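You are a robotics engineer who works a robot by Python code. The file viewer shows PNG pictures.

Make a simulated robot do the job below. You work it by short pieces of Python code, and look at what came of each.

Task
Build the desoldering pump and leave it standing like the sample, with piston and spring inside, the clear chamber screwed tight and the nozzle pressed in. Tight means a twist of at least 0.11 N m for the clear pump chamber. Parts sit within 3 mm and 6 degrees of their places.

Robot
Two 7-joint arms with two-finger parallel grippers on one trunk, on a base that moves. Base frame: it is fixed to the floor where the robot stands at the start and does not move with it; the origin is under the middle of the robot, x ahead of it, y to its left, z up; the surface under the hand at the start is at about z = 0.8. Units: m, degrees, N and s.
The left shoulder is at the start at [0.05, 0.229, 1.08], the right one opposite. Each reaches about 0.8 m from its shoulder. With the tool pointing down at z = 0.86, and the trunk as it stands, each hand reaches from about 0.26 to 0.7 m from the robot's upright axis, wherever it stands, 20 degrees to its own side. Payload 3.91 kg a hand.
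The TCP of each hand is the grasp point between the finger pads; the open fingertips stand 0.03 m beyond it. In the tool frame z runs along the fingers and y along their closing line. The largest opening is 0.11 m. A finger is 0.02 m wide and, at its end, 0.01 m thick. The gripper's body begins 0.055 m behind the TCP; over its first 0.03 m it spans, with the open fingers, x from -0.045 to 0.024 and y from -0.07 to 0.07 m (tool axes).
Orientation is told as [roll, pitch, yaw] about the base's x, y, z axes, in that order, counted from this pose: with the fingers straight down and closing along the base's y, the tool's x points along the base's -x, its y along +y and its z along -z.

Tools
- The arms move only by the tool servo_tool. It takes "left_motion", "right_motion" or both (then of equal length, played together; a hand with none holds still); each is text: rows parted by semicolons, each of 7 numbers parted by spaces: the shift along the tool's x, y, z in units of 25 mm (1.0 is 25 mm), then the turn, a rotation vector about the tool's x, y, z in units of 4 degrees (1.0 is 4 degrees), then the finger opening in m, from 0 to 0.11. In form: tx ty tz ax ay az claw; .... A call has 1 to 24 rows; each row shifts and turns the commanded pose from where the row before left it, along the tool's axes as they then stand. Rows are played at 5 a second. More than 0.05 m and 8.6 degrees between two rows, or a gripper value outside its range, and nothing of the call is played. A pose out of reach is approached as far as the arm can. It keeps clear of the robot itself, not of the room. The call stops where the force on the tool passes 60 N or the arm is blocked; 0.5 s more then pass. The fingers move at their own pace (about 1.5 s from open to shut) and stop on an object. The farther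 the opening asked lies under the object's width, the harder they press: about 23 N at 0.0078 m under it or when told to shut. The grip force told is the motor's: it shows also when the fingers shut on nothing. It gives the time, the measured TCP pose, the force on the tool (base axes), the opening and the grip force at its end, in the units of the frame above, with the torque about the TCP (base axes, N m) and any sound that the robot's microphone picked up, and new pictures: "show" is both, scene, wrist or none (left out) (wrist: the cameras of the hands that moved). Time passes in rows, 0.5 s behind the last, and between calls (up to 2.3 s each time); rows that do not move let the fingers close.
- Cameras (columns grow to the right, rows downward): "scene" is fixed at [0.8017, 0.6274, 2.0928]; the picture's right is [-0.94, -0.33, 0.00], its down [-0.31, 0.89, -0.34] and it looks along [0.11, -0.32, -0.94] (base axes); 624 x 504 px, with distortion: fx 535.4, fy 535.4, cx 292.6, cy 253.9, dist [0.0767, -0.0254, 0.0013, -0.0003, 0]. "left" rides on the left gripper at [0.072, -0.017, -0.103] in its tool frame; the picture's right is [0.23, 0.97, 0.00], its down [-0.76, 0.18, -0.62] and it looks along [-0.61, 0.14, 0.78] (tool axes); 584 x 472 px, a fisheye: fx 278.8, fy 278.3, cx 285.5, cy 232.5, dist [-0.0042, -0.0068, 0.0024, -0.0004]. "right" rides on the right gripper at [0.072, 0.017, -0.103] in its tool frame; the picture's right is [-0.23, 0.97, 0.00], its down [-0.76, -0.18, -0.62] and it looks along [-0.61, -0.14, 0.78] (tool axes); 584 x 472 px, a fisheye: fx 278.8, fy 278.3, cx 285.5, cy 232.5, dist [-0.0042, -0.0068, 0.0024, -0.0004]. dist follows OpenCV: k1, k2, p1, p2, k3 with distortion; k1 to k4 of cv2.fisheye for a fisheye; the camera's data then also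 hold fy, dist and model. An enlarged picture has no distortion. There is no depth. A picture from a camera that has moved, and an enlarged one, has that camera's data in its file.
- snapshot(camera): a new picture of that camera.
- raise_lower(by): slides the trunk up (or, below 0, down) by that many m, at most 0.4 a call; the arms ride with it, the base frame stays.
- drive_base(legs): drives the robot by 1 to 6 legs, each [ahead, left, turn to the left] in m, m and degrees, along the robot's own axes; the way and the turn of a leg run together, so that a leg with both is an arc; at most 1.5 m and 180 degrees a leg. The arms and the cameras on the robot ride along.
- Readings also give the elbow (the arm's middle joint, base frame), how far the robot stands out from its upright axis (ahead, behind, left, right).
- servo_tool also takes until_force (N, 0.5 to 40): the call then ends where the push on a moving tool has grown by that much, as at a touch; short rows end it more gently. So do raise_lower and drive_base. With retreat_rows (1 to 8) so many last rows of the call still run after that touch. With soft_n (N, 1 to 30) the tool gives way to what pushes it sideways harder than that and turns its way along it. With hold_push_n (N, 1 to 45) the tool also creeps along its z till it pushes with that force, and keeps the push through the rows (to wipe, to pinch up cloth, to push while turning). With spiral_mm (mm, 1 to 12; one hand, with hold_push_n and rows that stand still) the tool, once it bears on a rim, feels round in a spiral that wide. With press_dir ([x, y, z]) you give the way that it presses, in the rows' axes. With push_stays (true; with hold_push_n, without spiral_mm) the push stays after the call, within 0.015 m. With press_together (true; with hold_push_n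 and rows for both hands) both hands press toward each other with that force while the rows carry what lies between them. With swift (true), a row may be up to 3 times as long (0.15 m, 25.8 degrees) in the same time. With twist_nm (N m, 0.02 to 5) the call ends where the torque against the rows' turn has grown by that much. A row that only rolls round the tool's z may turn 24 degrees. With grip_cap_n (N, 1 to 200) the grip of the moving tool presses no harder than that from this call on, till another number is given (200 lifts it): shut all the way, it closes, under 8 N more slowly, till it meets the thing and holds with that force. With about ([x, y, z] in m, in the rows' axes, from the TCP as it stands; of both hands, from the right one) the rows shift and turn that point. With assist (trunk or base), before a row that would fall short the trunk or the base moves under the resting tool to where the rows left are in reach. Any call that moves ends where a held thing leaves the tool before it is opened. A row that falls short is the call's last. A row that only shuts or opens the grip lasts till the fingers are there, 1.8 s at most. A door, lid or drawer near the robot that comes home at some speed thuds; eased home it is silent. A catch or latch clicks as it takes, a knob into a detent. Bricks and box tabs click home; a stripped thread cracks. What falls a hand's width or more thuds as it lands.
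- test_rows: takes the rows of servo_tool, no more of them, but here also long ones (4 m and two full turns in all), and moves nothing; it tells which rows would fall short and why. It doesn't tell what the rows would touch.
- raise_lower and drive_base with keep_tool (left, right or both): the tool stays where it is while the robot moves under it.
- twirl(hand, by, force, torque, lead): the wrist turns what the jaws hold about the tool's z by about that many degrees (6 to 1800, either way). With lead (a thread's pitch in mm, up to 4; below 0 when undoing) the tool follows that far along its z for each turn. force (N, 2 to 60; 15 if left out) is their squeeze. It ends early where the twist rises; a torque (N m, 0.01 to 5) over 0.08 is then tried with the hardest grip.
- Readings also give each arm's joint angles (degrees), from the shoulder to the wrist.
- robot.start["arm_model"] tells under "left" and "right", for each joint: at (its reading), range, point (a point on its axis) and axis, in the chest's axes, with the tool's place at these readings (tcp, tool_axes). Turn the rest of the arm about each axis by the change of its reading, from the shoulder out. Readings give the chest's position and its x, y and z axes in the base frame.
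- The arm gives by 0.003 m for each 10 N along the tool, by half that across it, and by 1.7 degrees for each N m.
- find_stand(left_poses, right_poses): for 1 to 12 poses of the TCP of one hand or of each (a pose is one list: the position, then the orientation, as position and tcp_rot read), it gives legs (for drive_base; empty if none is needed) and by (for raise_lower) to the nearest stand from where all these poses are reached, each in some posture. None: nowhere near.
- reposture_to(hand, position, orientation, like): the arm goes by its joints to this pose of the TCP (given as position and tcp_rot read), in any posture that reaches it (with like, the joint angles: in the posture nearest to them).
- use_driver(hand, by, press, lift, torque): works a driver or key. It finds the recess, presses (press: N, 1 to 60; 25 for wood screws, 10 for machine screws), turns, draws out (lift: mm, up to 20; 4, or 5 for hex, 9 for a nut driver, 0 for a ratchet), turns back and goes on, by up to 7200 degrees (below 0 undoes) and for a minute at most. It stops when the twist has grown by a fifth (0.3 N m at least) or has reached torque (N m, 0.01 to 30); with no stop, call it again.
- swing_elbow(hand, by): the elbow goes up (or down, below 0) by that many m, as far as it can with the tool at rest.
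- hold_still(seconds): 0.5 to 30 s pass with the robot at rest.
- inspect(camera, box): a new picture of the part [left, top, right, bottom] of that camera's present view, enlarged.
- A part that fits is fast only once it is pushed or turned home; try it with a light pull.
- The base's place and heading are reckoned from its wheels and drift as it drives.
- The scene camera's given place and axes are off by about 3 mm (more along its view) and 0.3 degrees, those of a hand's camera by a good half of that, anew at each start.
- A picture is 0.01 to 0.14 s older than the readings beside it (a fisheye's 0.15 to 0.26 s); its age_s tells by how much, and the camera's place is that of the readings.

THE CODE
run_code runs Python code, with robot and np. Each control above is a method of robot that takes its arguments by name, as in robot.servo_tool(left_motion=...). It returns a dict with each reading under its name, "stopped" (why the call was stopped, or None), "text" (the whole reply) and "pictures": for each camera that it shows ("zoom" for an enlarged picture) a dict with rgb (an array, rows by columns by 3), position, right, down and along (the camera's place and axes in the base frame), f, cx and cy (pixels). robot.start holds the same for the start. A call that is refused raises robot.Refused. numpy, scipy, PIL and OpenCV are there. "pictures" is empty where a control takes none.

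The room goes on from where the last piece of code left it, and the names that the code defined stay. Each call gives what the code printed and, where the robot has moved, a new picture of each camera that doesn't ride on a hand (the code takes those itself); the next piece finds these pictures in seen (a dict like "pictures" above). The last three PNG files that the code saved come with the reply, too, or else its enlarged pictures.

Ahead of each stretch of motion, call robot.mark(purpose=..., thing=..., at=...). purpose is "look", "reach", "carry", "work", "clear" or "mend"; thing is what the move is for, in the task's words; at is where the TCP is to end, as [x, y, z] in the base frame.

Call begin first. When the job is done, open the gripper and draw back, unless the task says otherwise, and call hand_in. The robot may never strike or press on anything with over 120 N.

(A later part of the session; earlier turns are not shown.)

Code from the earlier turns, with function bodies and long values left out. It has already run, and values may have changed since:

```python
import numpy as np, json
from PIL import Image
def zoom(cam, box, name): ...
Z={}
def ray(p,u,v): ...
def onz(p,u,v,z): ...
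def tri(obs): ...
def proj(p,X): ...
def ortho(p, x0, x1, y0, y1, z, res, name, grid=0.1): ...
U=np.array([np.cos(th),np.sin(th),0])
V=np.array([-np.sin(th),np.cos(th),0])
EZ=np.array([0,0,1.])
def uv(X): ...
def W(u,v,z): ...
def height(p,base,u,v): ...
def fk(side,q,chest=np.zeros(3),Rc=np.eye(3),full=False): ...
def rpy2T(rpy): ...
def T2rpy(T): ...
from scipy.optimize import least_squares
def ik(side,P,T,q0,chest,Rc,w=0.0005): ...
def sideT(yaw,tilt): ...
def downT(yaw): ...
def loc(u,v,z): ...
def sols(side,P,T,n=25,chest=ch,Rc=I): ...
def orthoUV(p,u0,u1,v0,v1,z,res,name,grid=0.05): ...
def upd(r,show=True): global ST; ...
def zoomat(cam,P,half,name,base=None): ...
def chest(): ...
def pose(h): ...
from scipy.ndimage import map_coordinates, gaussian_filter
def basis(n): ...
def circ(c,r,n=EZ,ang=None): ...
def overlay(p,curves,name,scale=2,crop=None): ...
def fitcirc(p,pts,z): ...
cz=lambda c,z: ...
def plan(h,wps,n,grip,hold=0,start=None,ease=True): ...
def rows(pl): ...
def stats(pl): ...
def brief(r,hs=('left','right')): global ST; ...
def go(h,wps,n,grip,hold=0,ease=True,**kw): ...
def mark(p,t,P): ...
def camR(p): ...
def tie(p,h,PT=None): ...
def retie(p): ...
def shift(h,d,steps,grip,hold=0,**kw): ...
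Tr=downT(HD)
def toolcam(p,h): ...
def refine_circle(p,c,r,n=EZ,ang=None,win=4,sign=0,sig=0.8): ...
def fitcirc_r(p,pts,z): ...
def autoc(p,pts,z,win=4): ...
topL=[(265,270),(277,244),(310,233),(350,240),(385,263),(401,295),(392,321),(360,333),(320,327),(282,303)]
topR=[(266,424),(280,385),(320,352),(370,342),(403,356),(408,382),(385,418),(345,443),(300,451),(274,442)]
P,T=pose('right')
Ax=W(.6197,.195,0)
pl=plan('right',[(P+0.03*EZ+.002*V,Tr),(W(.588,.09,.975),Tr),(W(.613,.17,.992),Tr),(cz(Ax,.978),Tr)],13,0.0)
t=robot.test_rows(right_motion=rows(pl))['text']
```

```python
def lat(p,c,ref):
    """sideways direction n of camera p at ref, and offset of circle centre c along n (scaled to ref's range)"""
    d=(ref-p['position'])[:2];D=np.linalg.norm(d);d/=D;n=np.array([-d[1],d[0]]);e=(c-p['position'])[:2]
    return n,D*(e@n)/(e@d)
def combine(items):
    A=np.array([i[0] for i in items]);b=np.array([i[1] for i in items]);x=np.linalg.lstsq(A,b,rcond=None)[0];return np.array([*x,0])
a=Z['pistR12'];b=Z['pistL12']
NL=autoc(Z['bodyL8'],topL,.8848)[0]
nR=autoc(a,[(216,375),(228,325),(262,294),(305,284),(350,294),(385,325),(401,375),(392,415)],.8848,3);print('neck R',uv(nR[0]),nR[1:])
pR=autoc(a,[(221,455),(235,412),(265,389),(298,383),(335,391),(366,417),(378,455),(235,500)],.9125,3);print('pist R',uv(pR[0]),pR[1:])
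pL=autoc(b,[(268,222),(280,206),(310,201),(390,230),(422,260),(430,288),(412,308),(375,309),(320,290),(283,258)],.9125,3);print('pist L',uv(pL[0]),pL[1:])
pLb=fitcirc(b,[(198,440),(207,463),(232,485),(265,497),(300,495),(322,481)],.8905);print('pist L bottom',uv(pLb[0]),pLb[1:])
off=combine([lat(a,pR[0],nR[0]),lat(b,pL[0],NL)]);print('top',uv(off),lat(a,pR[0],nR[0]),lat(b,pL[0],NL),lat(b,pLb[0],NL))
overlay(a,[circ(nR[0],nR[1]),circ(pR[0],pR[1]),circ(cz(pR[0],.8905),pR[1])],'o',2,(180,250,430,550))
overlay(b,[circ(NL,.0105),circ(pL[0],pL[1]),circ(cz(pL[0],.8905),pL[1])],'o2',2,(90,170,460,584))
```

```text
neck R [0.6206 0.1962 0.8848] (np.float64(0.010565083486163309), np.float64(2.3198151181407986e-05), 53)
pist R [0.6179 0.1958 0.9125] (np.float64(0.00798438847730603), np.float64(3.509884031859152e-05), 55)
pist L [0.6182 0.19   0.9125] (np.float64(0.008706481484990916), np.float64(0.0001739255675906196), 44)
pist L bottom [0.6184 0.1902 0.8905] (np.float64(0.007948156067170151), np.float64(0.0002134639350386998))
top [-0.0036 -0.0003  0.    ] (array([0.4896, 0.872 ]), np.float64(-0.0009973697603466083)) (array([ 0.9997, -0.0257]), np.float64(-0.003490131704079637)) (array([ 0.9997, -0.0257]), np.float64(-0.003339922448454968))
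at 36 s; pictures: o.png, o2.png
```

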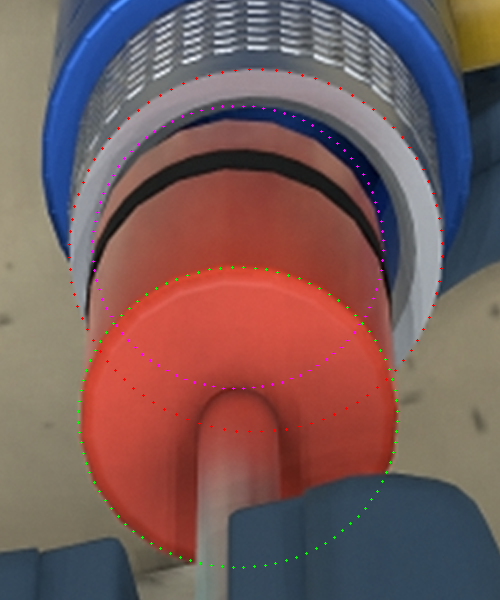

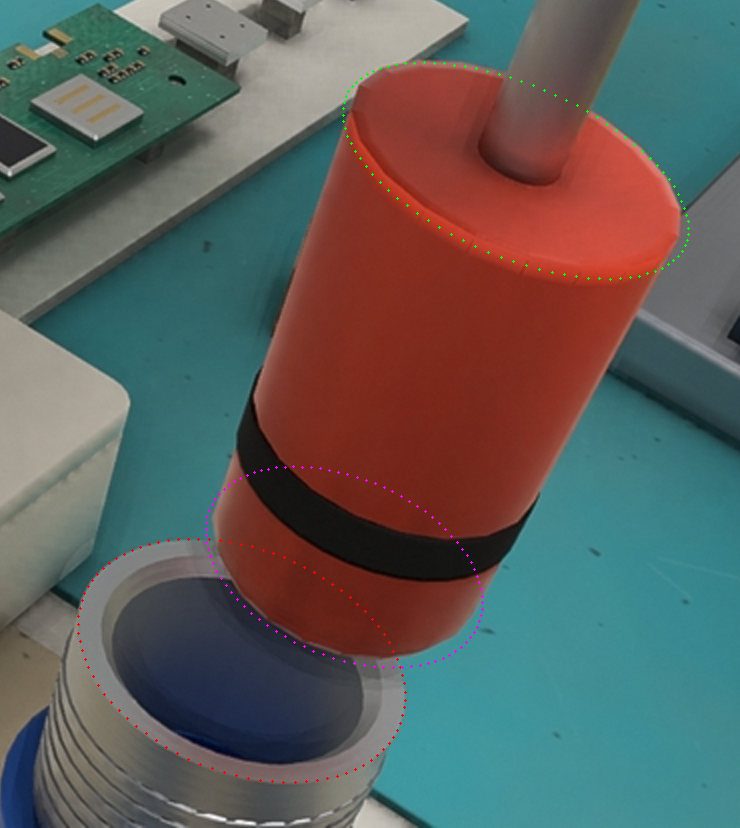

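```python
r=shift('right',W(.0034,.0003,-.0035),2,0.0)
Z['pistR13']=tie(zoom('right',[245,100,325,180],'za'),'right')
Z['pistL13']=tie(zoom('left',[260,20,400,160],'zb'),'left')
a=Z['pistR13'];b=Z['pistL13']
def track(p,c,r_,wins=(8,4,2.5)):
    for w in wins: c,r_,e,n=fitcirc_r(p,refine_circle(p,c,r_,win=w),c[2])
    return c,r_,e,n
dP=pose('right')[0]-Z['pistR12']['PT'][0];print(uv(dP))
nR2=track(a,nR[0],nR[1]);pR2=track(a,pR[0]+dP,pR[1]);print(uv(nR2[0]),nR2[1:],uv(pR2[0]),pR2[1:])
print(lat(a,pR2[0],nR2[0]))
overlay(a,[circ(nR2[0],nR2[1]),circ(pR2[0],pR2[1])],'o',2,(180,220,430,550))
```

```text
t 36.3 stopped None
right uvz [0.6202 0.1948 0.9745] rot [-0.1, -0.2, -17.0] F [0.5, 0.3, 0.1] M [0.01, 0.06, 0.0] w 0.0028 22.7 q [108.7, 45.6, -93.3, 125.3, -73.9, 90.7, -101.3] elb [ 0.5413 -0.0955  1.1568]
right joints allow a turn about the tool's z of: [300.0, -70.0]
6.35 times; it has an f, cx and cy of its own {'position': array([0.5848, 0.0404, 1.0767]), 'right': array([ 0.5018,  0.865 , -0.0027]), 'down': array([ 0.6739, -0.389 ,  0.6283]), 'along': array([ 0.5424, -0.317 , -0.7781]), 'f': 1771.5, 'cx': 295.6, 'cy': 922.1, 'age_s': 0.209}
2.68 times; it has an f, cx and cy of its own {'position': array([0.6528, 0.0834, 0.9456]), 'right': array([-0.9389, -0.2721,  0.2108]), 'down': array([-0.3414,  0.8141, -0.4698]), 'along': array([-0.0438, -0.5131, -0.8572]), 'f': 747.6, 'cx': 124.1, 'cy': 783.9, 'age_s': 0.222}
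[ 0.0034 -0.0008 -0.0026]
[0.6202 0.196  0.8848] (np.float64(0.010615801191980736), np.float64(1.6570832493874657e-05), 55) [0.6211 0.195  0.9099] (np.float64(0.007977302843050529), np.float64(2.9057172009120356e-05), 56)
(array([0.4918, 0.8707]), np.float64(-0.0007482620413879466))
at 36 s; pictures: scene, za.png, zb.png, o.png
```

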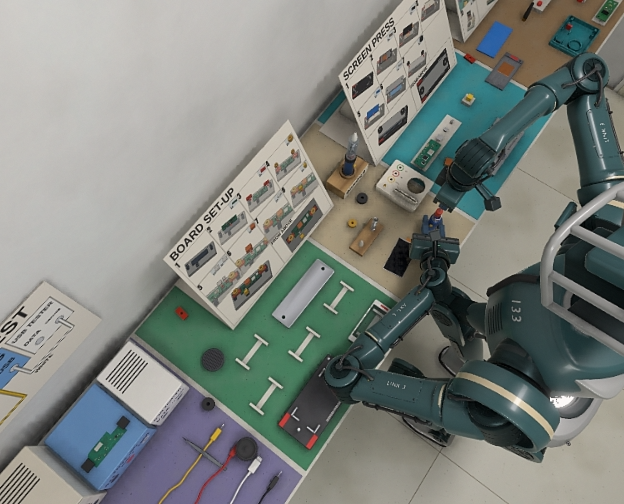

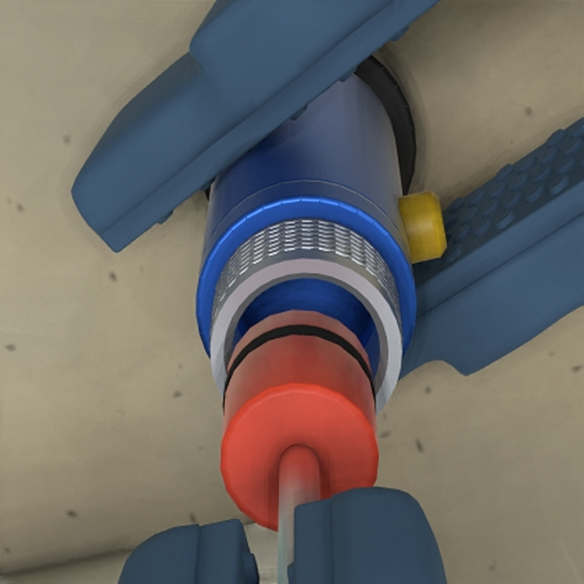

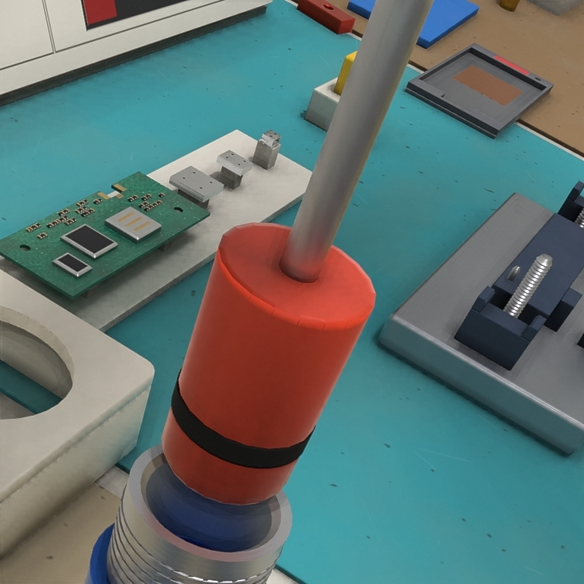

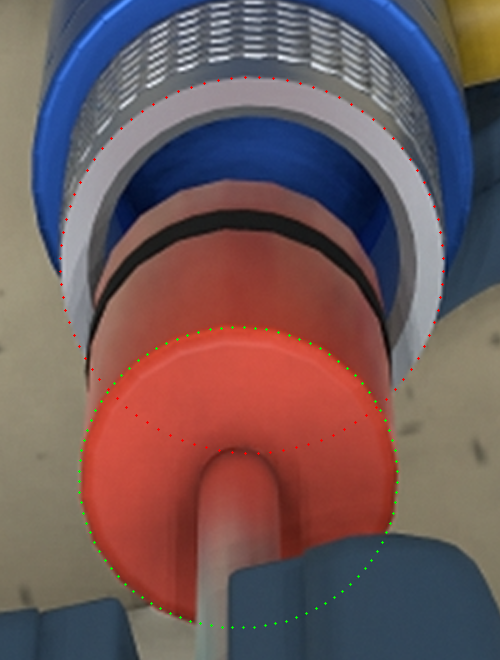

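```python
pLb=fitcirc(b,[(162,447),(170,470),(195,492),(228,504),(262,502),(285,487)],.888);print(uv(pLb[0]),pLb[1:],lat(b,pLb[0],NL))
off=combine([lat(a,pR2[0],nR2[0]),lat(b,pLb[0],NL)]);print(uv(off))
```

```text
[0.6219 0.1914 0.888 ] (np.float64(0.008005361561739423), np.float64(0.0001826846970054835)) (array([ 0.9997, -0.0257]), np.float64(0.00022245137099281153))
[ 0.0005 -0.0009  0.    ]
at 36 s; pictures: none, as the robot has not moved
```

```python
def moves(h,ds,grip,**kw):
    P,T=pose(h);g=grip if isinstance(grip,(list,tuple)) else [grip]*len(ds)
    R=['%.4f %.4f %.4f 0 0 0 %.4f'%(*(T.T@np.array(d,float)/.025),gg) for d,gg in zip(ds,g)]
    return brief(robot.servo_tool(**{h+'_motion':';'.join(R)},**kw))
mark('work','piston',cz(Ax,.948))
r=moves('right',[W(-.0004,.0009,-.0005),W(0,0,-.001)]+[W(0,0,-.002)]*3+[W(0,0,-.003)]*5+[W(0,0,-.0015)]*7,0.0,until_force=4)
Z['pistR14']=tie(zoom('right',[245,110,335,200],'za'),'right')
Z['pistL14']=tie(zoom('left',[260,30,400,170],'zb'),'left')
```

```text
t 38.0 stopped stopped in row 6 (right hand): the force on the tool changed by as much as was asked; the commanded pose now lies on the row's line, as far along as the tool got
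left uvz [0.6167 0.2027 0.8393] rot [0.1, 67.8, 101.3] F [0.2, -0.6, -0.1] M [-0.05, 0.02, 0.01] w 0.0249 23.2 q [55.3, 19.8, -94.7, 119.5, -1.8, -45.5, -117.3] elb [0.5731 0.6535 0.9117]
right uvz [0.6209 0.1963 0.9696] rot [-0.2, -0.1, -17.0] F [0.1, -0.7, -0.4] M [0.02, 0.06, 0.01] w 0.0028 23.4 q [108.2, 45.3, -93.6, 125.4, -74.4, 90.4, -101.0] elb [ 0.5475 -0.0951  1.1523]
right joints allow a turn about the tool's z of: [290.0, -70.0]
stopped in row 6 (right hand): the force on the tool changed by as much as was asked; the commanded pose now lies on the row's line, as far along as the tool got
5.81 times; it has an f, cx and cy of its own {'position': array([0.5854, 0.0419, 1.0726]), 'right': array([ 0.5021,  0.8648, -0.0012]), 'down': array([ 0.6751, -0.3911,  0.6256]), 'along': array([ 0.5405, -0.315 , -0.7802]), 'f': 1621.1, 'cx': 262.9, 'cy': 773.7, 'age_s': 0.205}
2.82 times; it has an f, cx and cy of its own {'position': array([0.6529, 0.0834, 0.9456]), 'right': array([-0.9387, -0.2722,  0.2116]), 'down': array([-0.3419,  0.8139, -0.4699]), 'along': array([-0.0444, -0.5135, -0.8569]), 'f': 786.0, 'cx': 120.7, 'cy': 763.8, 'age_s': 0.218}
at 38 s; pictures: scene, za.png, zb.png
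```

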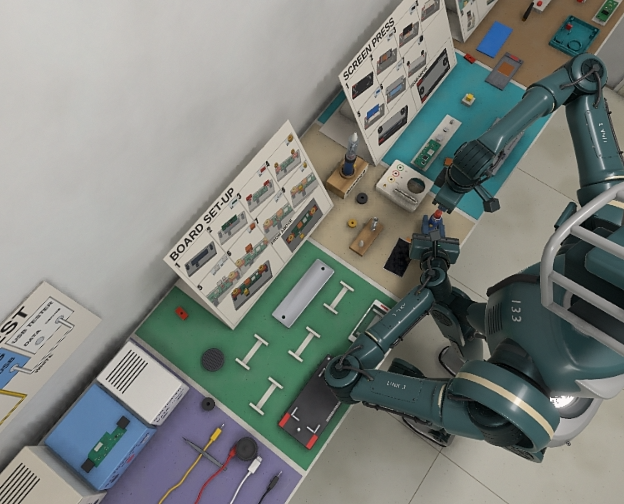

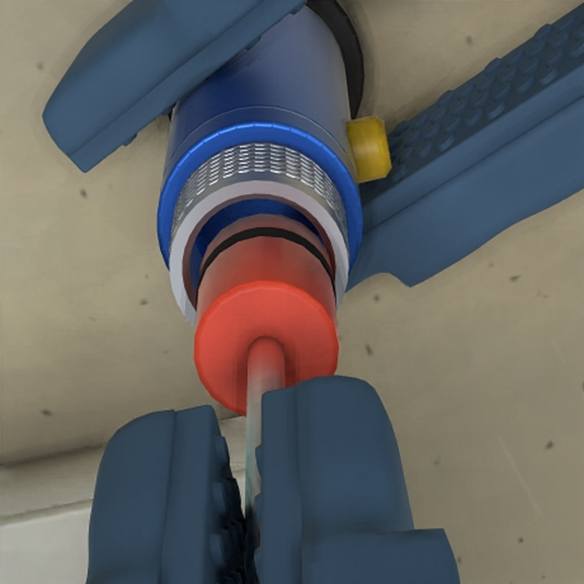

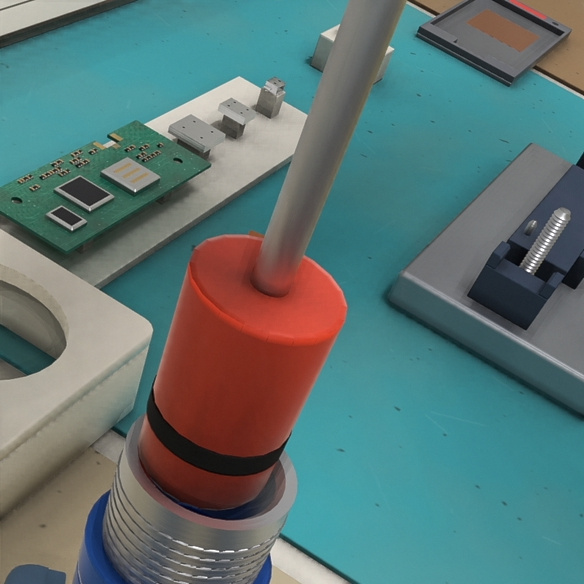

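```python
a=Z['pistR14'];b=Z['pistL14']
dP=pose('right')[0]-Z['pistR13']['PT'][0]
nR3=track(a,nR2[0],nR2[1]);pR3=track(a,pR2[0]+dP,pR2[1]);print(uv(nR3[0]),nR3[1:],uv(pR3[0]),pR3[1:],lat(a,pR3[0],nR3[0]))
NL2=track(b,NL,.0105,(4,2.5));print(uv(NL2[0]),NL2[1:])
ring=fitcirc(b,[(147,418),(160,440),(190,463),(225,475),(260,472),(283,455)],.888);print(uv(ring[0]),ring[1:],lat(b,ring[0],NL2[0]))
print(uv(combine([lat(a,pR3[0],nR3[0]),lat(b,ring[0],NL2[0])])))
overlay(b,[circ(NL2[0],NL2[1]),circ(ring[0],ring[1]),circ(NL2[0],.0085)],'o',3,(100,360,330,560))
```

```text
[0.6203 0.1958 0.8848] (np.float64(0.010623045930596705), np.float64(2.3097558200870644e-05), 53) [0.6216 0.1964 0.905 ] (np.float64(0.007978648216822306), np.float64(2.870097374684487e-05), 56) (array([0.5155, 0.8569]), np.float64(0.0008991859678414606))
[0.6207 0.1949 0.8848] (np.float64(0.010486138741157546), np.float64(2.5230810509964917e-05), 50)
[0.6226 0.1926 0.888 ] (np.float64(0.008452012976549558), np.float64(9.056795952711895e-05)) (array([ 0.9997, -0.0239]), np.float64(0.001131664283558755))
[0.001  0.0007 0.    ]
at 38 s; pictures: o.png
```

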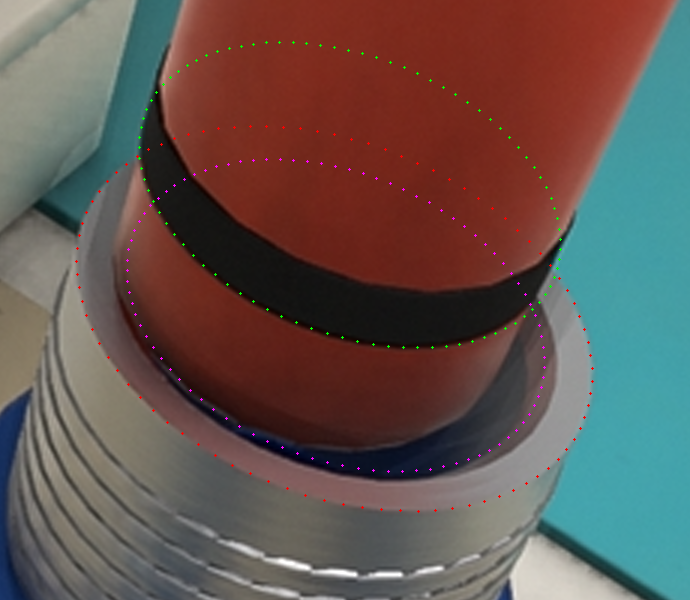

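```python
r=moves('right',[W(-.001,-.0007,0),W(0,0,-.0005),W(0,0,-.001),W(0,0,-.002)]+[W(0,0,-.003)]*5+[W(0,0,-.0015)]*6,0.0,until_force=6)
Z['pistR15']=tie(zoom('right',[245,110,335,200],'za'),'right')
Z['pistL15']=tie(zoom('left',[260,30,400,170],'zb'),'left')
```

```text
t 41.0 stopped stopped in row 13 (right hand): the force on the tool changed by as much as was asked; the commanded pose now lies on the row's line, as far along as the tool got
left uvz [0.6166 0.2026 0.8393] rot [0.0, 67.9, 101.1] F [-0.6, -0.1, -0.2] M [-0.05, 0.01, -0.01] w 0.0249 22.8 q [55.3, 19.8, -94.7, 119.5, -1.9, -45.5, -117.3] elb [0.5731 0.6535 0.9117]
right uvz [0.6193 0.1956 0.9505] rot [-0.1, -0.2, -17.0] F [0.6, -0.5, 1.6] M [0.0, 0.0, 0.02] w 0.0028 23.3 q [105.8, 45.7, -94.8, 126.6, -77.6, 88.8, -100.4] elb [ 0.5425 -0.0948  1.1444]
right joints allow a turn about the tool's z of: [290.0, -70.0]
stopped in row 13 (right hand): the force on the tool changed by as much as was asked; the commanded pose now lies on the row's line, as far along as the tool got
5.81 times; it has an f, cx and cy of its own {'position': array([0.5842, 0.0419, 1.0537]), 'right': array([ 0.5018,  0.8649, -0.0007]), 'down': array([ 0.6733, -0.3901,  0.6282]), 'along': array([ 0.543 , -0.3157, -0.7781]), 'f': 1621.1, 'cx': 262.9, 'cy': 773.7, 'age_s': 0.214}
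2.82 times; it has an f, cx and cy of its own {'position': array([0.6527, 0.0834, 0.9455]), 'right': array([-0.939 , -0.2718,  0.2109]), 'down': array([-0.3412,  0.8137, -0.4706]), 'along': array([-0.0438, -0.5139, -0.8567]), 'f': 786.0, 'cx': 120.7, 'cy': 763.8, 'age_s': 0.193}
at 41 s; pictures: scene, za.png, zb.png
```

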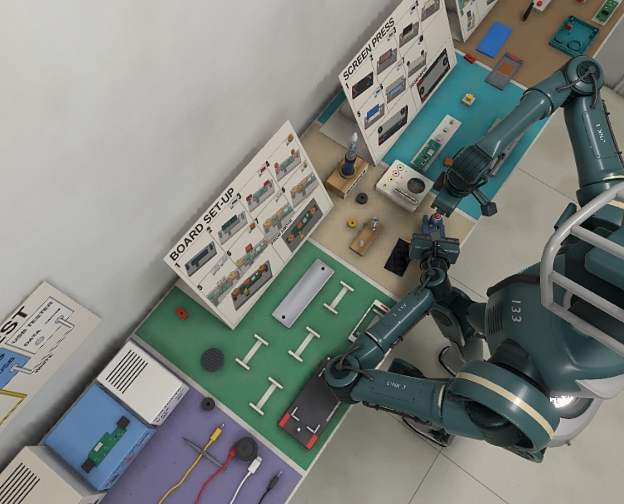

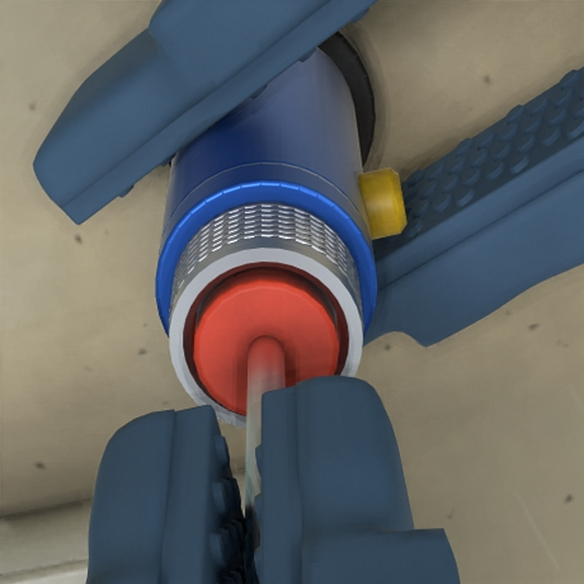

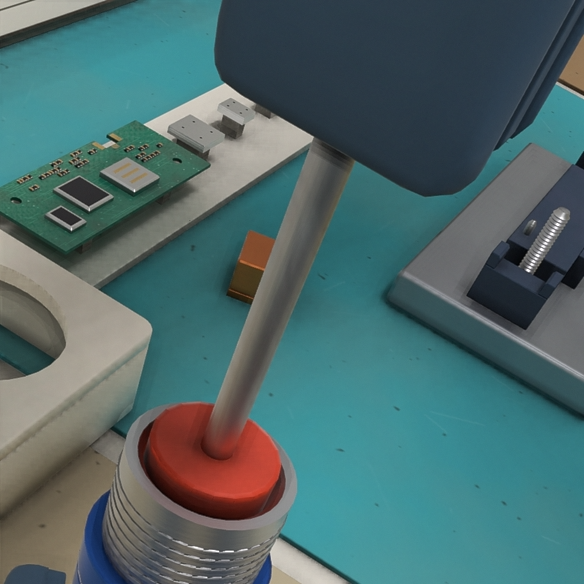

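```python
R15=tie(robot.snapshot(camera='right')['pictures']['right'],'right');Image.fromarray(R15['rgb']).save('r.png')
Z['sprR15']=tie(zoomat('right',W(.736,.30,.835),50,'za',R15),'right')
Z['sprL15']=tie(zoom('left',[0,140,110,250],'zb'),'left')
```

```text
za 4.56 times; (584, 584, 3) expected at [260.6977 293.7736]
1.93 times; it has an f, cx and cy of its own {'position': array([0.6527, 0.0834, 0.9455]), 'right': array([-0.939 , -0.2718,  0.2109]), 'down': array([-0.3412,  0.8137, -0.4706]), 'along': array([-0.0438, -0.5139, -0.8567]), 'f': 537.3, 'cx': 977.1, 'cy': 422.6, 'age_s': 0.193}
at 41 s; pictures: r.png, za.png, zb.png
```

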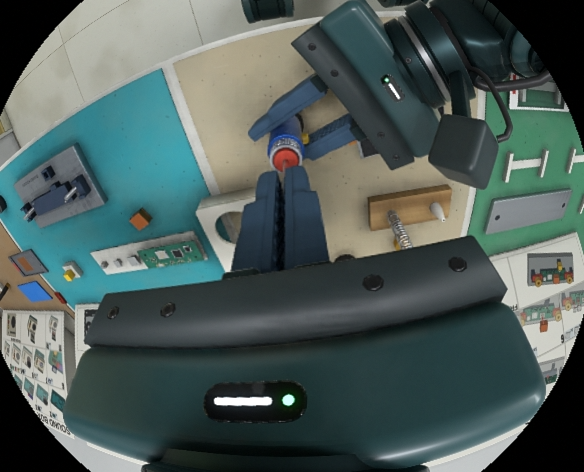

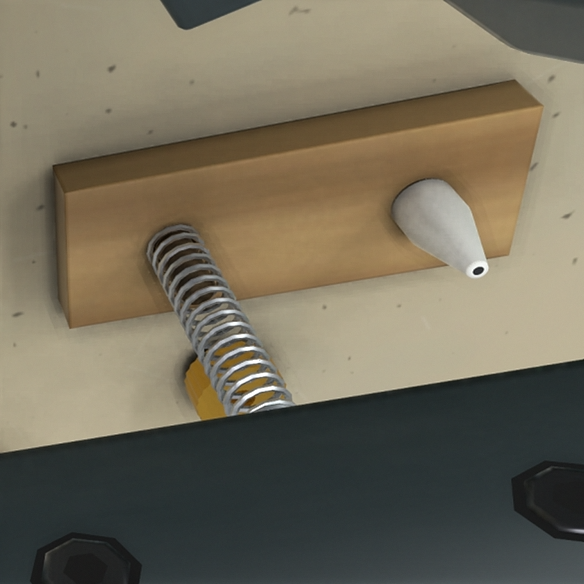

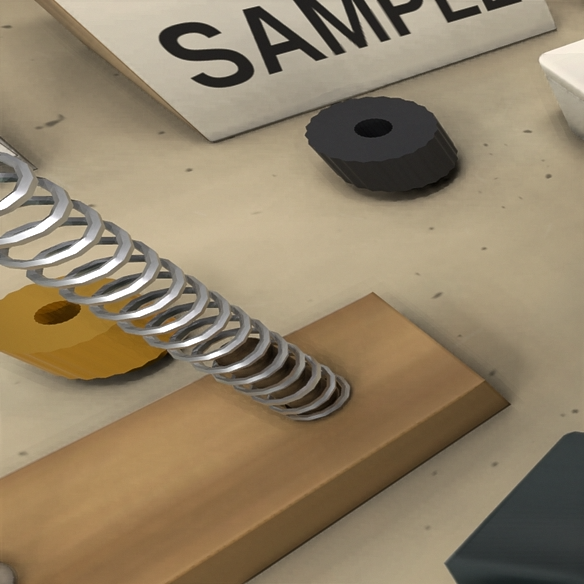

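```python
X,e=tri([(Z['sprR15'],174,247),(Z['sprL15'],311,391)]);print(uv(X),e)
print('tray corner',uv(tri([(Z['sprR15'],65,193),(Z['sprL15'],485,379)])[0]))
print('nozzle tip',uv(onz(Z['sprR15'],478,269,.839)))
Sp=cz(X,0)
P,T=pose('right')
mark('clear','piston',P+0.03*EZ+0.03*U)
r=brief(robot.servo_tool(right_motion='0 0 0 0 0 0 0.016'),('right',))
mark('reach','spring',cz(Sp,.876))
pl=plan('right',[(P+0.022*EZ+0.02*U,Tr),(W(.70,.24,.972),Tr),(cz(Sp,.925),Tr)],11,lambda s:0.016+0.016*min(1,s*3));print(stats(pl))
t=robot.test_rows(right_motion=rows(pl))['text'];print(t)
if 'every row' in t:
    r=brief(robot.servo_tool(right_motion=rows(pl)))
    R16=tie(robot.snapshot(camera='right')['pictures']['right'],'right');Image.fromarray(R16['rgb']).save('r.png')
    Z['sprR16']=tie(zoom('right',[235,105,345,215],'za'),'right')
    Z['pistL16']=tie(zoom('left',[260,0,420,170],'zb'),'left')
```

```text
[0.7262 0.2844 0.8254] [0.0002, 0.0002]
tray corner [0.7098 0.2628 0.8213]
nozzle tip [0.7353 0.3418 0.839 ]
t 41.7 stopped None
right uvz [0.6195 0.1958 0.9504] rot [-0.1, -0.2, -17.0] F [-1.1, 0.1, -0.5] M [-0.02, -0.01, 0.0] w 0.0159 0.1 q [105.8, 45.6, -94.8, 126.5, -77.6, 88.8, -100.4] elb [ 0.5425 -0.0948  1.1444]
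left_mean force: [0.22, 0.12, -0.23]
right_mean force: [0.05, -0.43, 0.18]
right joints allow a turn about the tool's z of: [290.0, -70.0]
max step 0.022 m 0.1 deg
every row is in reach
t 44.3 stopped None
left uvz [0.6167 0.2026 0.8394] rot [0.0, 67.7, 101.1] F [0.8, 0.3, -0.5] M [0.0, -0.01, 0.03] w 0.0249 22.8 q [55.1, 19.8, -94.8, 119.3, -2.2, -45.3, -117.3] elb [0.5726 0.657  0.9132]
right uvz [0.7283 0.2828 0.924 ] rot [-0.1, -0.3, -17.3] F [-0.4, 0.7, 0.4] M [0.0, 0.0, 0.01] w 0.032 0.1 q [99.7, 23.4, -96.7, 96.2, -81.7, 86.3, -108.5] elb [0.6109 0.0057 1.1318]
right joints allow a turn about the tool's z of: [300.0, -60.0]
4.77 times; it has an f, cx and cy of its own {'position': array([0.713 , 0.0934, 1.0268]), 'right': array([ 0.5069,  0.862 , -0.    ]), 'down': array([ 0.6711, -0.3947,  0.6275]), 'along': array([ 0.541 , -0.3181, -0.7786]), 'f': 1329.6, 'cx': 267.4, 'cy': 667.6, 'age_s': 0.206}
2.01 times; it has an f, cx and cy of its own {'position': array([0.6528, 0.0833, 0.9456]), 'right': array([-0.9389, -0.2723,  0.2107]), 'down': array([-0.3415,  0.814 , -0.4699]), 'along': array([-0.0436, -0.5132, -0.8571]), 'f': 560.4, 'cx': 120.5, 'cy': 712.1, 'age_s': 0.218}
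at 44 s; pictures: scene, r.png, za.png, zb.png
```

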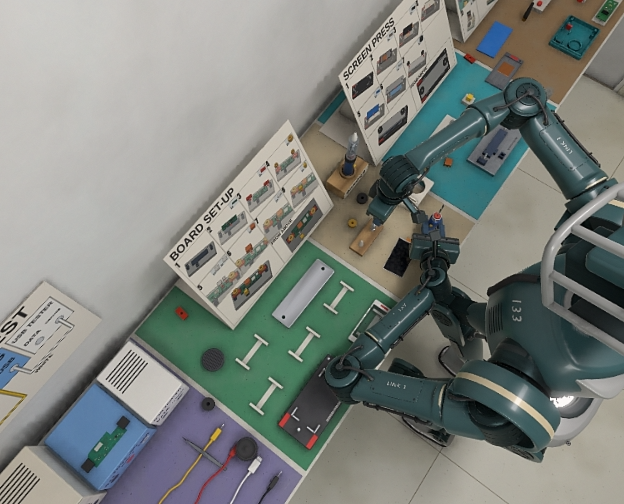

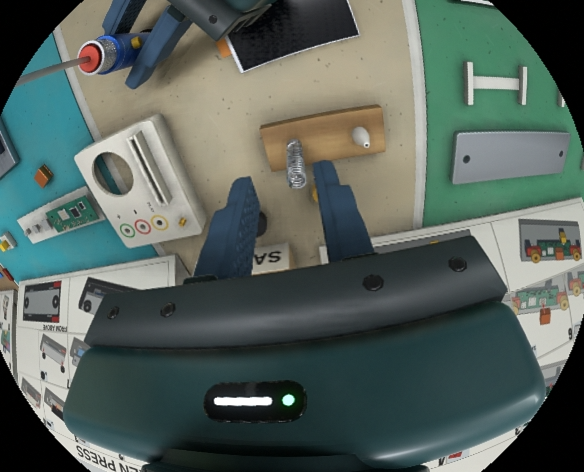

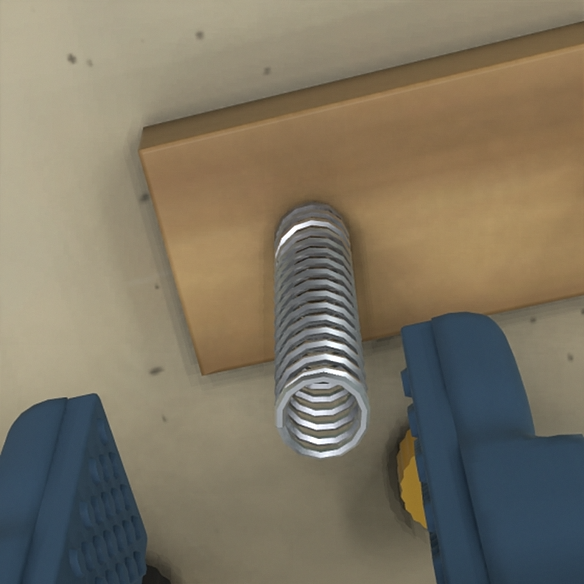

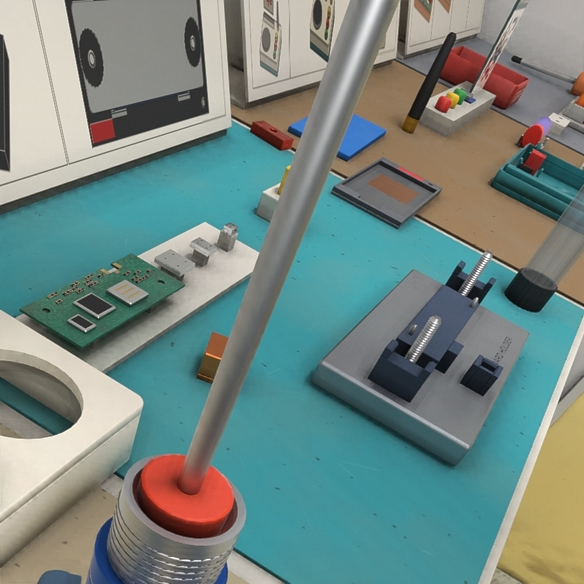

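```python
a=Z['sprR16']
top_s=[(276,410),(286,382),(320,369),(355,382),(369,415),(358,446),(324,459),(289,446)]
base_s=[(275,240),(283,214),(310,201),(338,211),(351,238)]
for z in (.870,.872,.874): c,r_,e=fitcirc(a,top_s,z);print(uv(c),r_,e)
for z in (.809,.811,.813): c,r_,e=fitcirc(a,base_s,z);print(uv(c),r_,e)
print('corner top',uv(tri([(Z['sprR15'],65,193),(a,140,150)])[0]),'bottom',uv(tri([(Z['sprR15'],53,166),(a,143,128)])[0]),'far',uv(tri([(Z['sprR15'],70,328),(a,202,375)])[0]))
print(tri([(Z['sprL15'],374,292),(a,202,375),(Z['sprR15'],70,328)]))
```

```text
[0.7389 0.2878 0.87  ] 0.0064318499593214225 0.00032392545180472566
[0.7378 0.288  0.872 ] 0.0063497019653823384 0.00031978825590596276
[0.7368 0.2881 0.874 ] 0.0062675539714438094 0.00031565105998408987
[0.7388 0.2881 0.809 ] 0.006343879906741304 0.00012746103852637886
[0.738  0.2882 0.811 ] 0.006285569982931112 0.00012628947758006395
[0.7373 0.2883 0.813 ] 0.006227260059130871 0.0001251179166416698
corner top [0.7175 0.2648 0.8108] bottom [0.7173 0.2646 0.7999] far [0.7569 0.2646 0.8115]
(array([0.8003, 0.0289, 0.8128]), [0.0016, 0.0009, 0.0012])
at 44 s; pictures: none, as the robot has not moved
```

```python
Sp=W(.738,.288,0)
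mark('reach','spring',cz(Sp,.877))
r=go('right',[(cz(Sp,.903),Tr),(cz(Sp,.877),Tr)],7,0.026)
Z['sprR17']=tie(zoom('right',[225,135,355,265],'za'),'right')
Z['sprL17']=tie(zoom('left',[0,130,110,240],'zb'),'left')
```

```text
max step 0.009 m 0.1 deg
t 46.0 stopped None
right uvz [0.7376 0.2894 0.8806] rot [0.3, 0.1, -17.4] F [0.5, 0.3, -0.1] M [0.01, -0.04, 0.0] w 0.0257 0.1 q [95.1, 21.9, -99.0, 93.5, -85.5, 82.4, -109.5] elb [0.6204 0.0142 1.1055]
right joints allow a turn about the tool's z of: [280.0, -60.0]
4.22 times; it has an f, cx and cy of its own {'position': array([0.7237, 0.0961, 0.9833]), 'right': array([0.5065, 0.8622, 0.0041]), 'down': array([ 0.6746, -0.3993,  0.6208]), 'along': array([ 0.5369, -0.3118, -0.784 ]), 'f': 1175.9, 'cx': 270.8, 'cy': 441.2, 'age_s': 0.208}
1.87 times; it has an f, cx and cy of its own {'position': array([0.6528, 0.0833, 0.9456]), 'right': array([-0.9389, -0.2722,  0.2107]), 'down': array([-0.3414,  0.8141, -0.4698]), 'along': array([-0.0437, -0.5131, -0.8572]), 'f': 520.2, 'cx': 964.0, 'cy': 453.8, 'age_s': 0.221}
at 46 s; pictures: scene, za.png, zb.png
```

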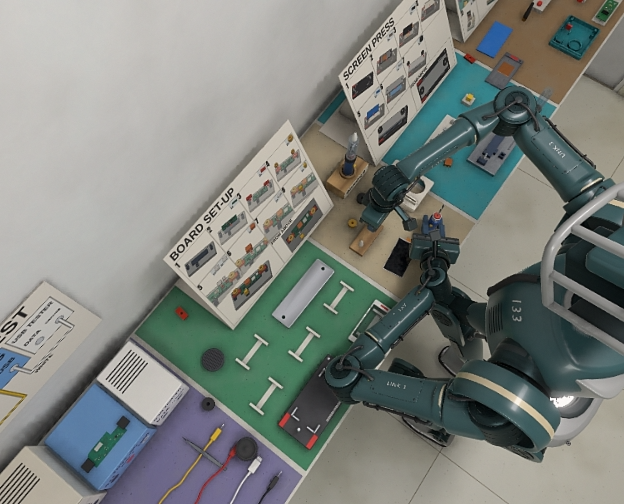

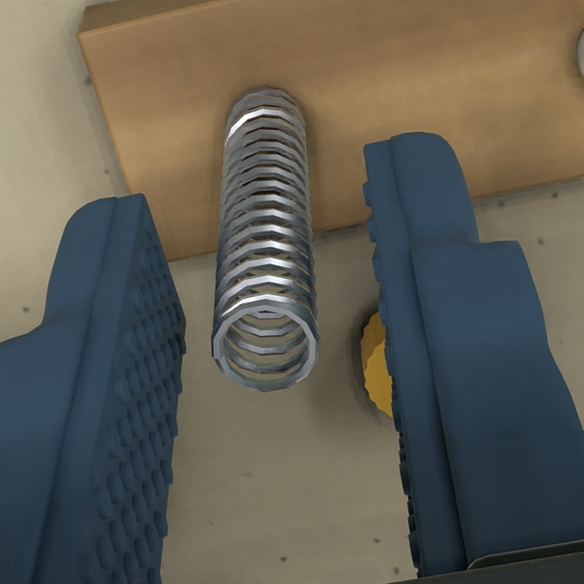

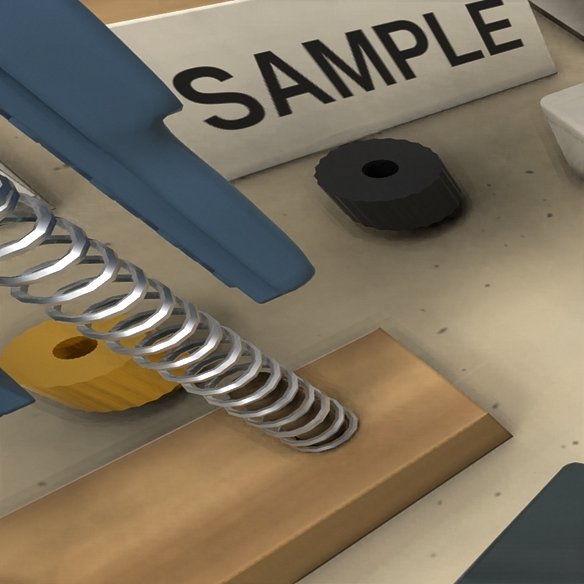

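```python
tc=toolcam(Z['sprR17'],'right')
c,r_,e=fitcirc(tc,[(211,345),(223,309),(262,294),(303,308),(320,345),(307,378),(267,391),(227,378)],.8806-.872);print(c,r_,e)
c2,r_,e=fitcirc(tc,[(225,128),(234,101),(264,87),(295,97),(307,125)],.8806-.811);print(c2,r_,e)
dy=(c[1]-.0003)/.025
r=brief(robot.servo_tool(right_motion='0 %.3f 0 0 0 0 0.024;0 0 0 0 0 0 0.02;0 0 0 0 0 0 0.0075'%dy),('right',))
Z['sprR18']=tie(zoom('right',[225,135,355,265],'za'),'right')
Z['sprL18']=tie(zoom('left',[0,130,110,240],'zb'),'left')
```

```text
[-0.0008 -0.0006  0.0086] 0.006499692580597357 0.00029630514856868184
[-0.0012 -0.0009  0.0696] 0.00636340712317473 9.015494440475173e-05
t 47.3 stopped None
right uvz [0.7365 0.2876 0.8788] rot [0.3, 0.1, -17.4] F [0.5, -0.9, 0.1] M [0.03, 0.0, -0.01] w 0.0123 12.6 q [95.0, 22.2, -99.1, 93.9, -85.6, 82.3, -109.4] elb [0.6162 0.0147 1.1057]
left_mean force: [0.37, 0.47, 0.1]
right_mean force: [-0.01, 0.12, 0.16]
right joints allow a turn about the tool's z of: [280.0, -60.0]
4.22 times; it has an f, cx and cy of its own {'position': array([0.7239, 0.0941, 0.9831]), 'right': array([0.5061, 0.8625, 0.0055]), 'down': array([ 0.6743, -0.3995,  0.6211]), 'along': array([ 0.5379, -0.3106, -0.7837]), 'f': 1175.9, 'cx': 270.8, 'cy': 441.2, 'age_s': 0.194}
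1.87 times; it has an f, cx and cy of its own {'position': array([0.6528, 0.0833, 0.9456]), 'right': array([-0.9389, -0.2721,  0.2108]), 'down': array([-0.3414,  0.814 , -0.4699]), 'along': array([-0.0438, -0.5132, -0.8571]), 'f': 520.2, 'cx': 964.0, 'cy': 453.8, 'age_s': 0.206}
at 47 s; pictures: scene, za.png, zb.png
```

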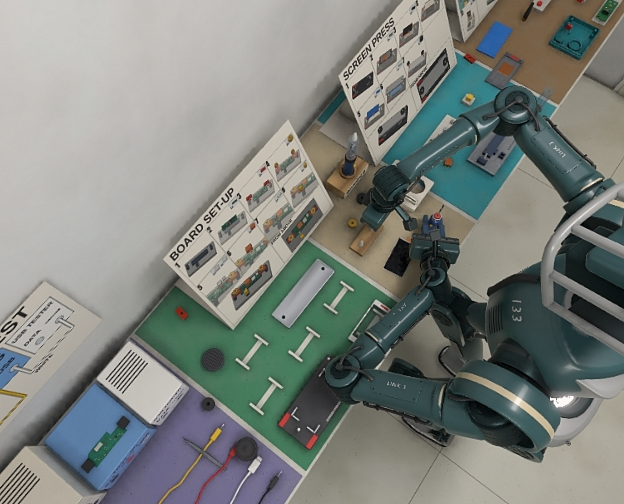

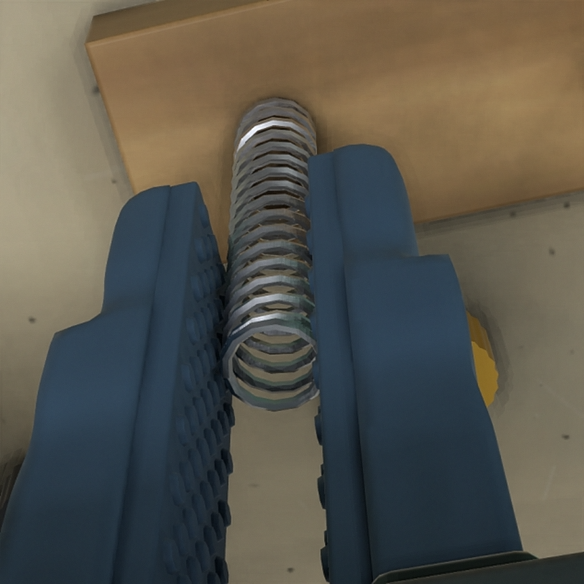

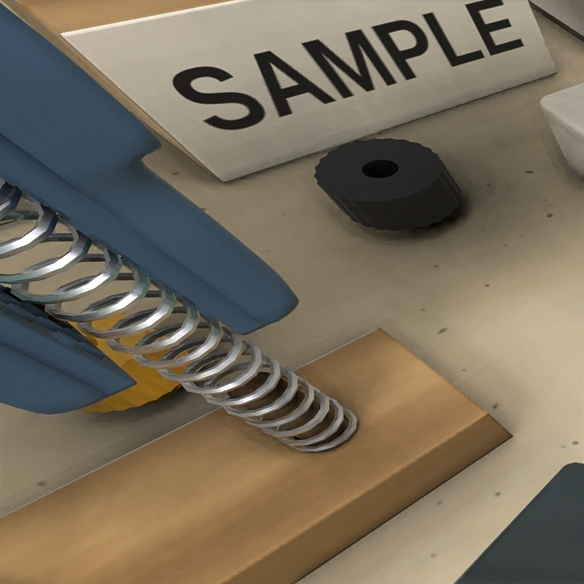

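```python
P,T=pose('right');Ax=W(.6203,.1957,0)
mark('carry','spring',cz(Ax,.954))
pl=plan('right',[(P+0.035*EZ,Tr),(P+0.075*EZ-.004*U-.004*V,Tr),(W(.685,.25,1.022),Tr),(W(.635,.208,1.034),Tr),(cz(Ax,1.022),Tr)],16,0.0075);print(stats(pl))
t=robot.test_rows(right_motion=rows(pl))['text'];print(t)
if 'every row' in t:
    r=brief(robot.servo_tool(right_motion=rows(pl)))
    Z['sprR19']=tie(zoom('right',[245,85,335,185],'za'),'right')
    Z['sprL19']=tie(zoom('left',[290,0,410,110],'zb'),'left')
    Z['sprS19']=zoom('scene',[420,180,470,230],'zc')
```

```text
max step 0.023 m 0.2 deg
every row is in reach
t 50.9 stopped None
left uvz [0.6166 0.2025 0.8394] rot [0.0, 67.7, 101.1] F [0.1, -0.4, 0.0] M [-0.02, -0.03, 0.0] w 0.0249 23.5 q [55.4, 19.8, -94.7, 119.5, -1.8, -45.5, -117.3] elb [0.5729 0.656  0.9101]
right uvz [0.6217 0.1961 1.0205] rot [-0.3, 0.2, -16.7] F [-0.4, 0.7, 0.1] M [0.01, 0.01, 0.02] w 0.0122 12.9 q [111.8, 44.3, -88.0, 121.2, -67.4, 96.7, -102.6] elb [ 0.5402 -0.0914  1.1695]
right joints allow a turn about the tool's z of: [300.0, -70.0]
4.97 times; it has an f, cx and cy of its own {'position': array([0.5872, 0.0424, 1.1244]), 'right': array([ 0.4981,  0.8671, -0.0053]), 'down': array([ 0.6805, -0.387 ,  0.6221]), 'along': array([ 0.5374, -0.3135, -0.7829]), 'f': 1384.4, 'cx': 266.4, 'cy': 822.7, 'age_s': 0.2}
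2.71 times; it has an f, cx and cy of its own {'position': array([0.6528, 0.0833, 0.9456]), 'right': array([-0.9389, -0.2721,  0.2107]), 'down': array([-0.3413,  0.8142, -0.4697]), 'along': array([-0.0438, -0.513 , -0.8572]), 'f': 754.5, 'cx': 34.1, 'cy': 939.7, 'age_s': 0.212}
10.11 times; it has an f, cx and cy of its own {'position': array([0.8017, 0.6274, 2.0928]), 'right': array([-0.9432, -0.3323,  0.    ]), 'down': array([-0.3128,  0.8877, -0.338 ]), 'along': array([ 0.1123, -0.3188, -0.9411]), 'f': 5412.0, 'cx': -1218.1, 'cy': 743.5, 'age_s': 0.075}
at 51 s; pictures: scene, za.png, zb.png, zc.png
```

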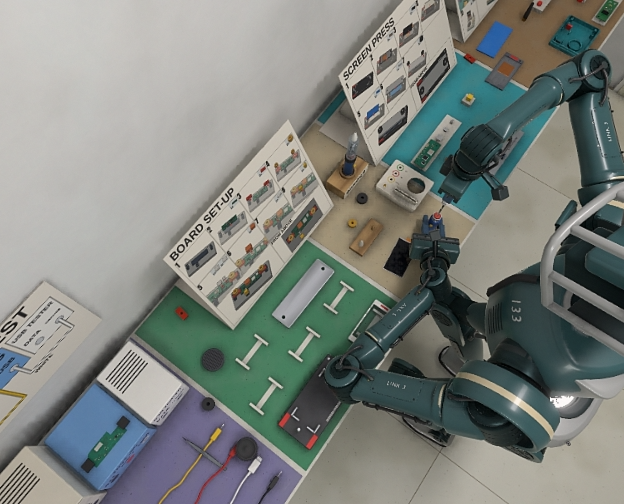

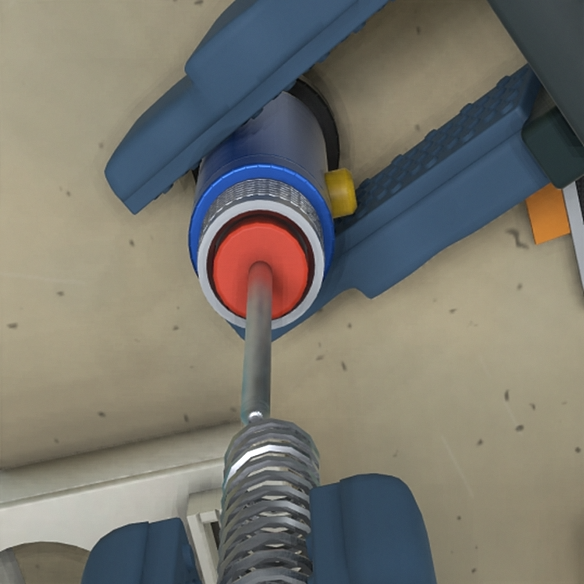

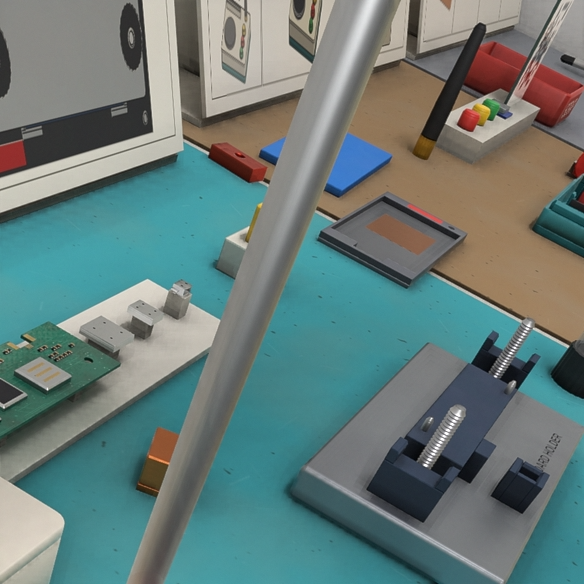

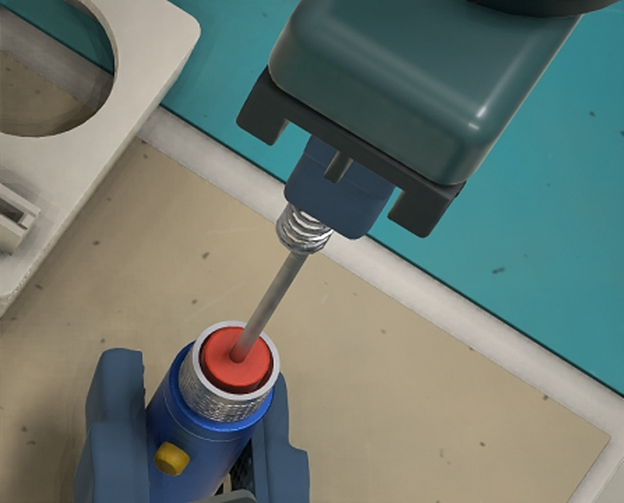

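```python
a=Z['sprR19'];s=Z['sprS19']
tipR=onz(a,255.5,415,.9465);sb=fitcirc(a,[(224,462),(233,436),(252,421),(272,417),(298,425),(314,443),(319,465)],.9525);print(uv(tipR),uv(sb[0]),sb[1:])
print('piston top',uv(onz(a,261,270,.886)))
tipS=onz(s,304,245,.9465);sS=fitcirc(s,[(276,228),(283,246),(302,255),(322,249),(330,238)],.9525);print(uv(tipS),uv(sS[0]),sS[1:])
rodS=onz(s,290,268,.935)
print(lat(a,sb[0],tipR),lat(s,sS[0],tipS),lat(s,sS[0],rodS))
print(uv(combine([lat(a,sb[0],tipR),lat(s,sS[0],rodS)])))
```

```text
[0.6193 0.1948 0.9465] [0.6238 0.196  0.9525] (np.float64(0.006205298837616469), np.float64(4.2107331436512345e-05))
piston top [0.6189 0.1951 0.886 ]
[0.6151 0.1952 0.9465] [0.617  0.1956 0.9525] (np.float64(0.006283875268335474), np.float64(0.0001266315965447063))
(array([0.5278, 0.8494]), np.float64(0.002169836621934425)) (array([ 0.9698, -0.2437]), np.float64(0.0019504073005909457)) (array([ 0.9698, -0.2438]), np.float64(0.0020145059281960766))
[0.0019 0.0017 0.    ]
at 51 s; pictures: none, as the robot has not moved
```

```python
mark('work','spring',cz(Ax,.954))
r=moves('right',[W(-.0019,-.0015,-.001),W(0,0,-.002),W(0,0,-.004)]+[W(0,0,-.005)]*11+[W(0,0,-.003),W(0,0,-.002),W(0,0,-.001)],0.0075,until_force=2.5)
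Z['sprR20']=tie(zoom('right',[245,110,335,200],'za'),'right')
Z['sprL20']=tie(zoom('left',[260,30,400,170],'zb'),'left')
```

```text
t 54.7 stopped None
left uvz [0.6166 0.2026 0.8394] rot [0.0, 67.7, 101.1] F [0.6, 0.6, -0.1] M [0.01, -0.04, 0.01] w 0.0249 22.7 q [55.4, 19.8, -94.7, 119.6, -1.8, -45.5, -117.3] elb [0.5753 0.6557 0.9128]
right uvz [0.6185 0.1958 0.9538] rot [-0.3, 0.2, -16.7] F [-0.3, 0.3, -0.1] M [0.0, -0.02, 0.02] w 0.0122 13.2 q [105.3, 45.5, -93.6, 126.2, -76.8, 90.0, -100.7] elb [ 0.545  -0.0959  1.1419]
right joints allow a turn about the tool's z of: [290.0, -70.0]
5.81 times; it has an f, cx and cy of its own {'position': array([0.5839, 0.0422, 1.0573]), 'right': array([ 0.4981,  0.8671, -0.005 ]), 'down': array([ 0.6807, -0.3874,  0.6217]), 'along': array([ 0.5372, -0.3131, -0.7832]), 'f': 1621.1, 'cx': 262.9, 'cy': 773.7, 'age_s': 0.189}
2.82 times; it has an f, cx and cy of its own {'position': array([0.6528, 0.0833, 0.9456]), 'right': array([-0.9389, -0.2721,  0.2107]), 'down': array([-0.3414,  0.8141, -0.4698]), 'along': array([-0.0437, -0.5131, -0.8572]), 'f': 786.0, 'cx': 120.7, 'cy': 763.8, 'age_s': 0.202}
at 55 s; pictures: scene, za.png, zb.png
```

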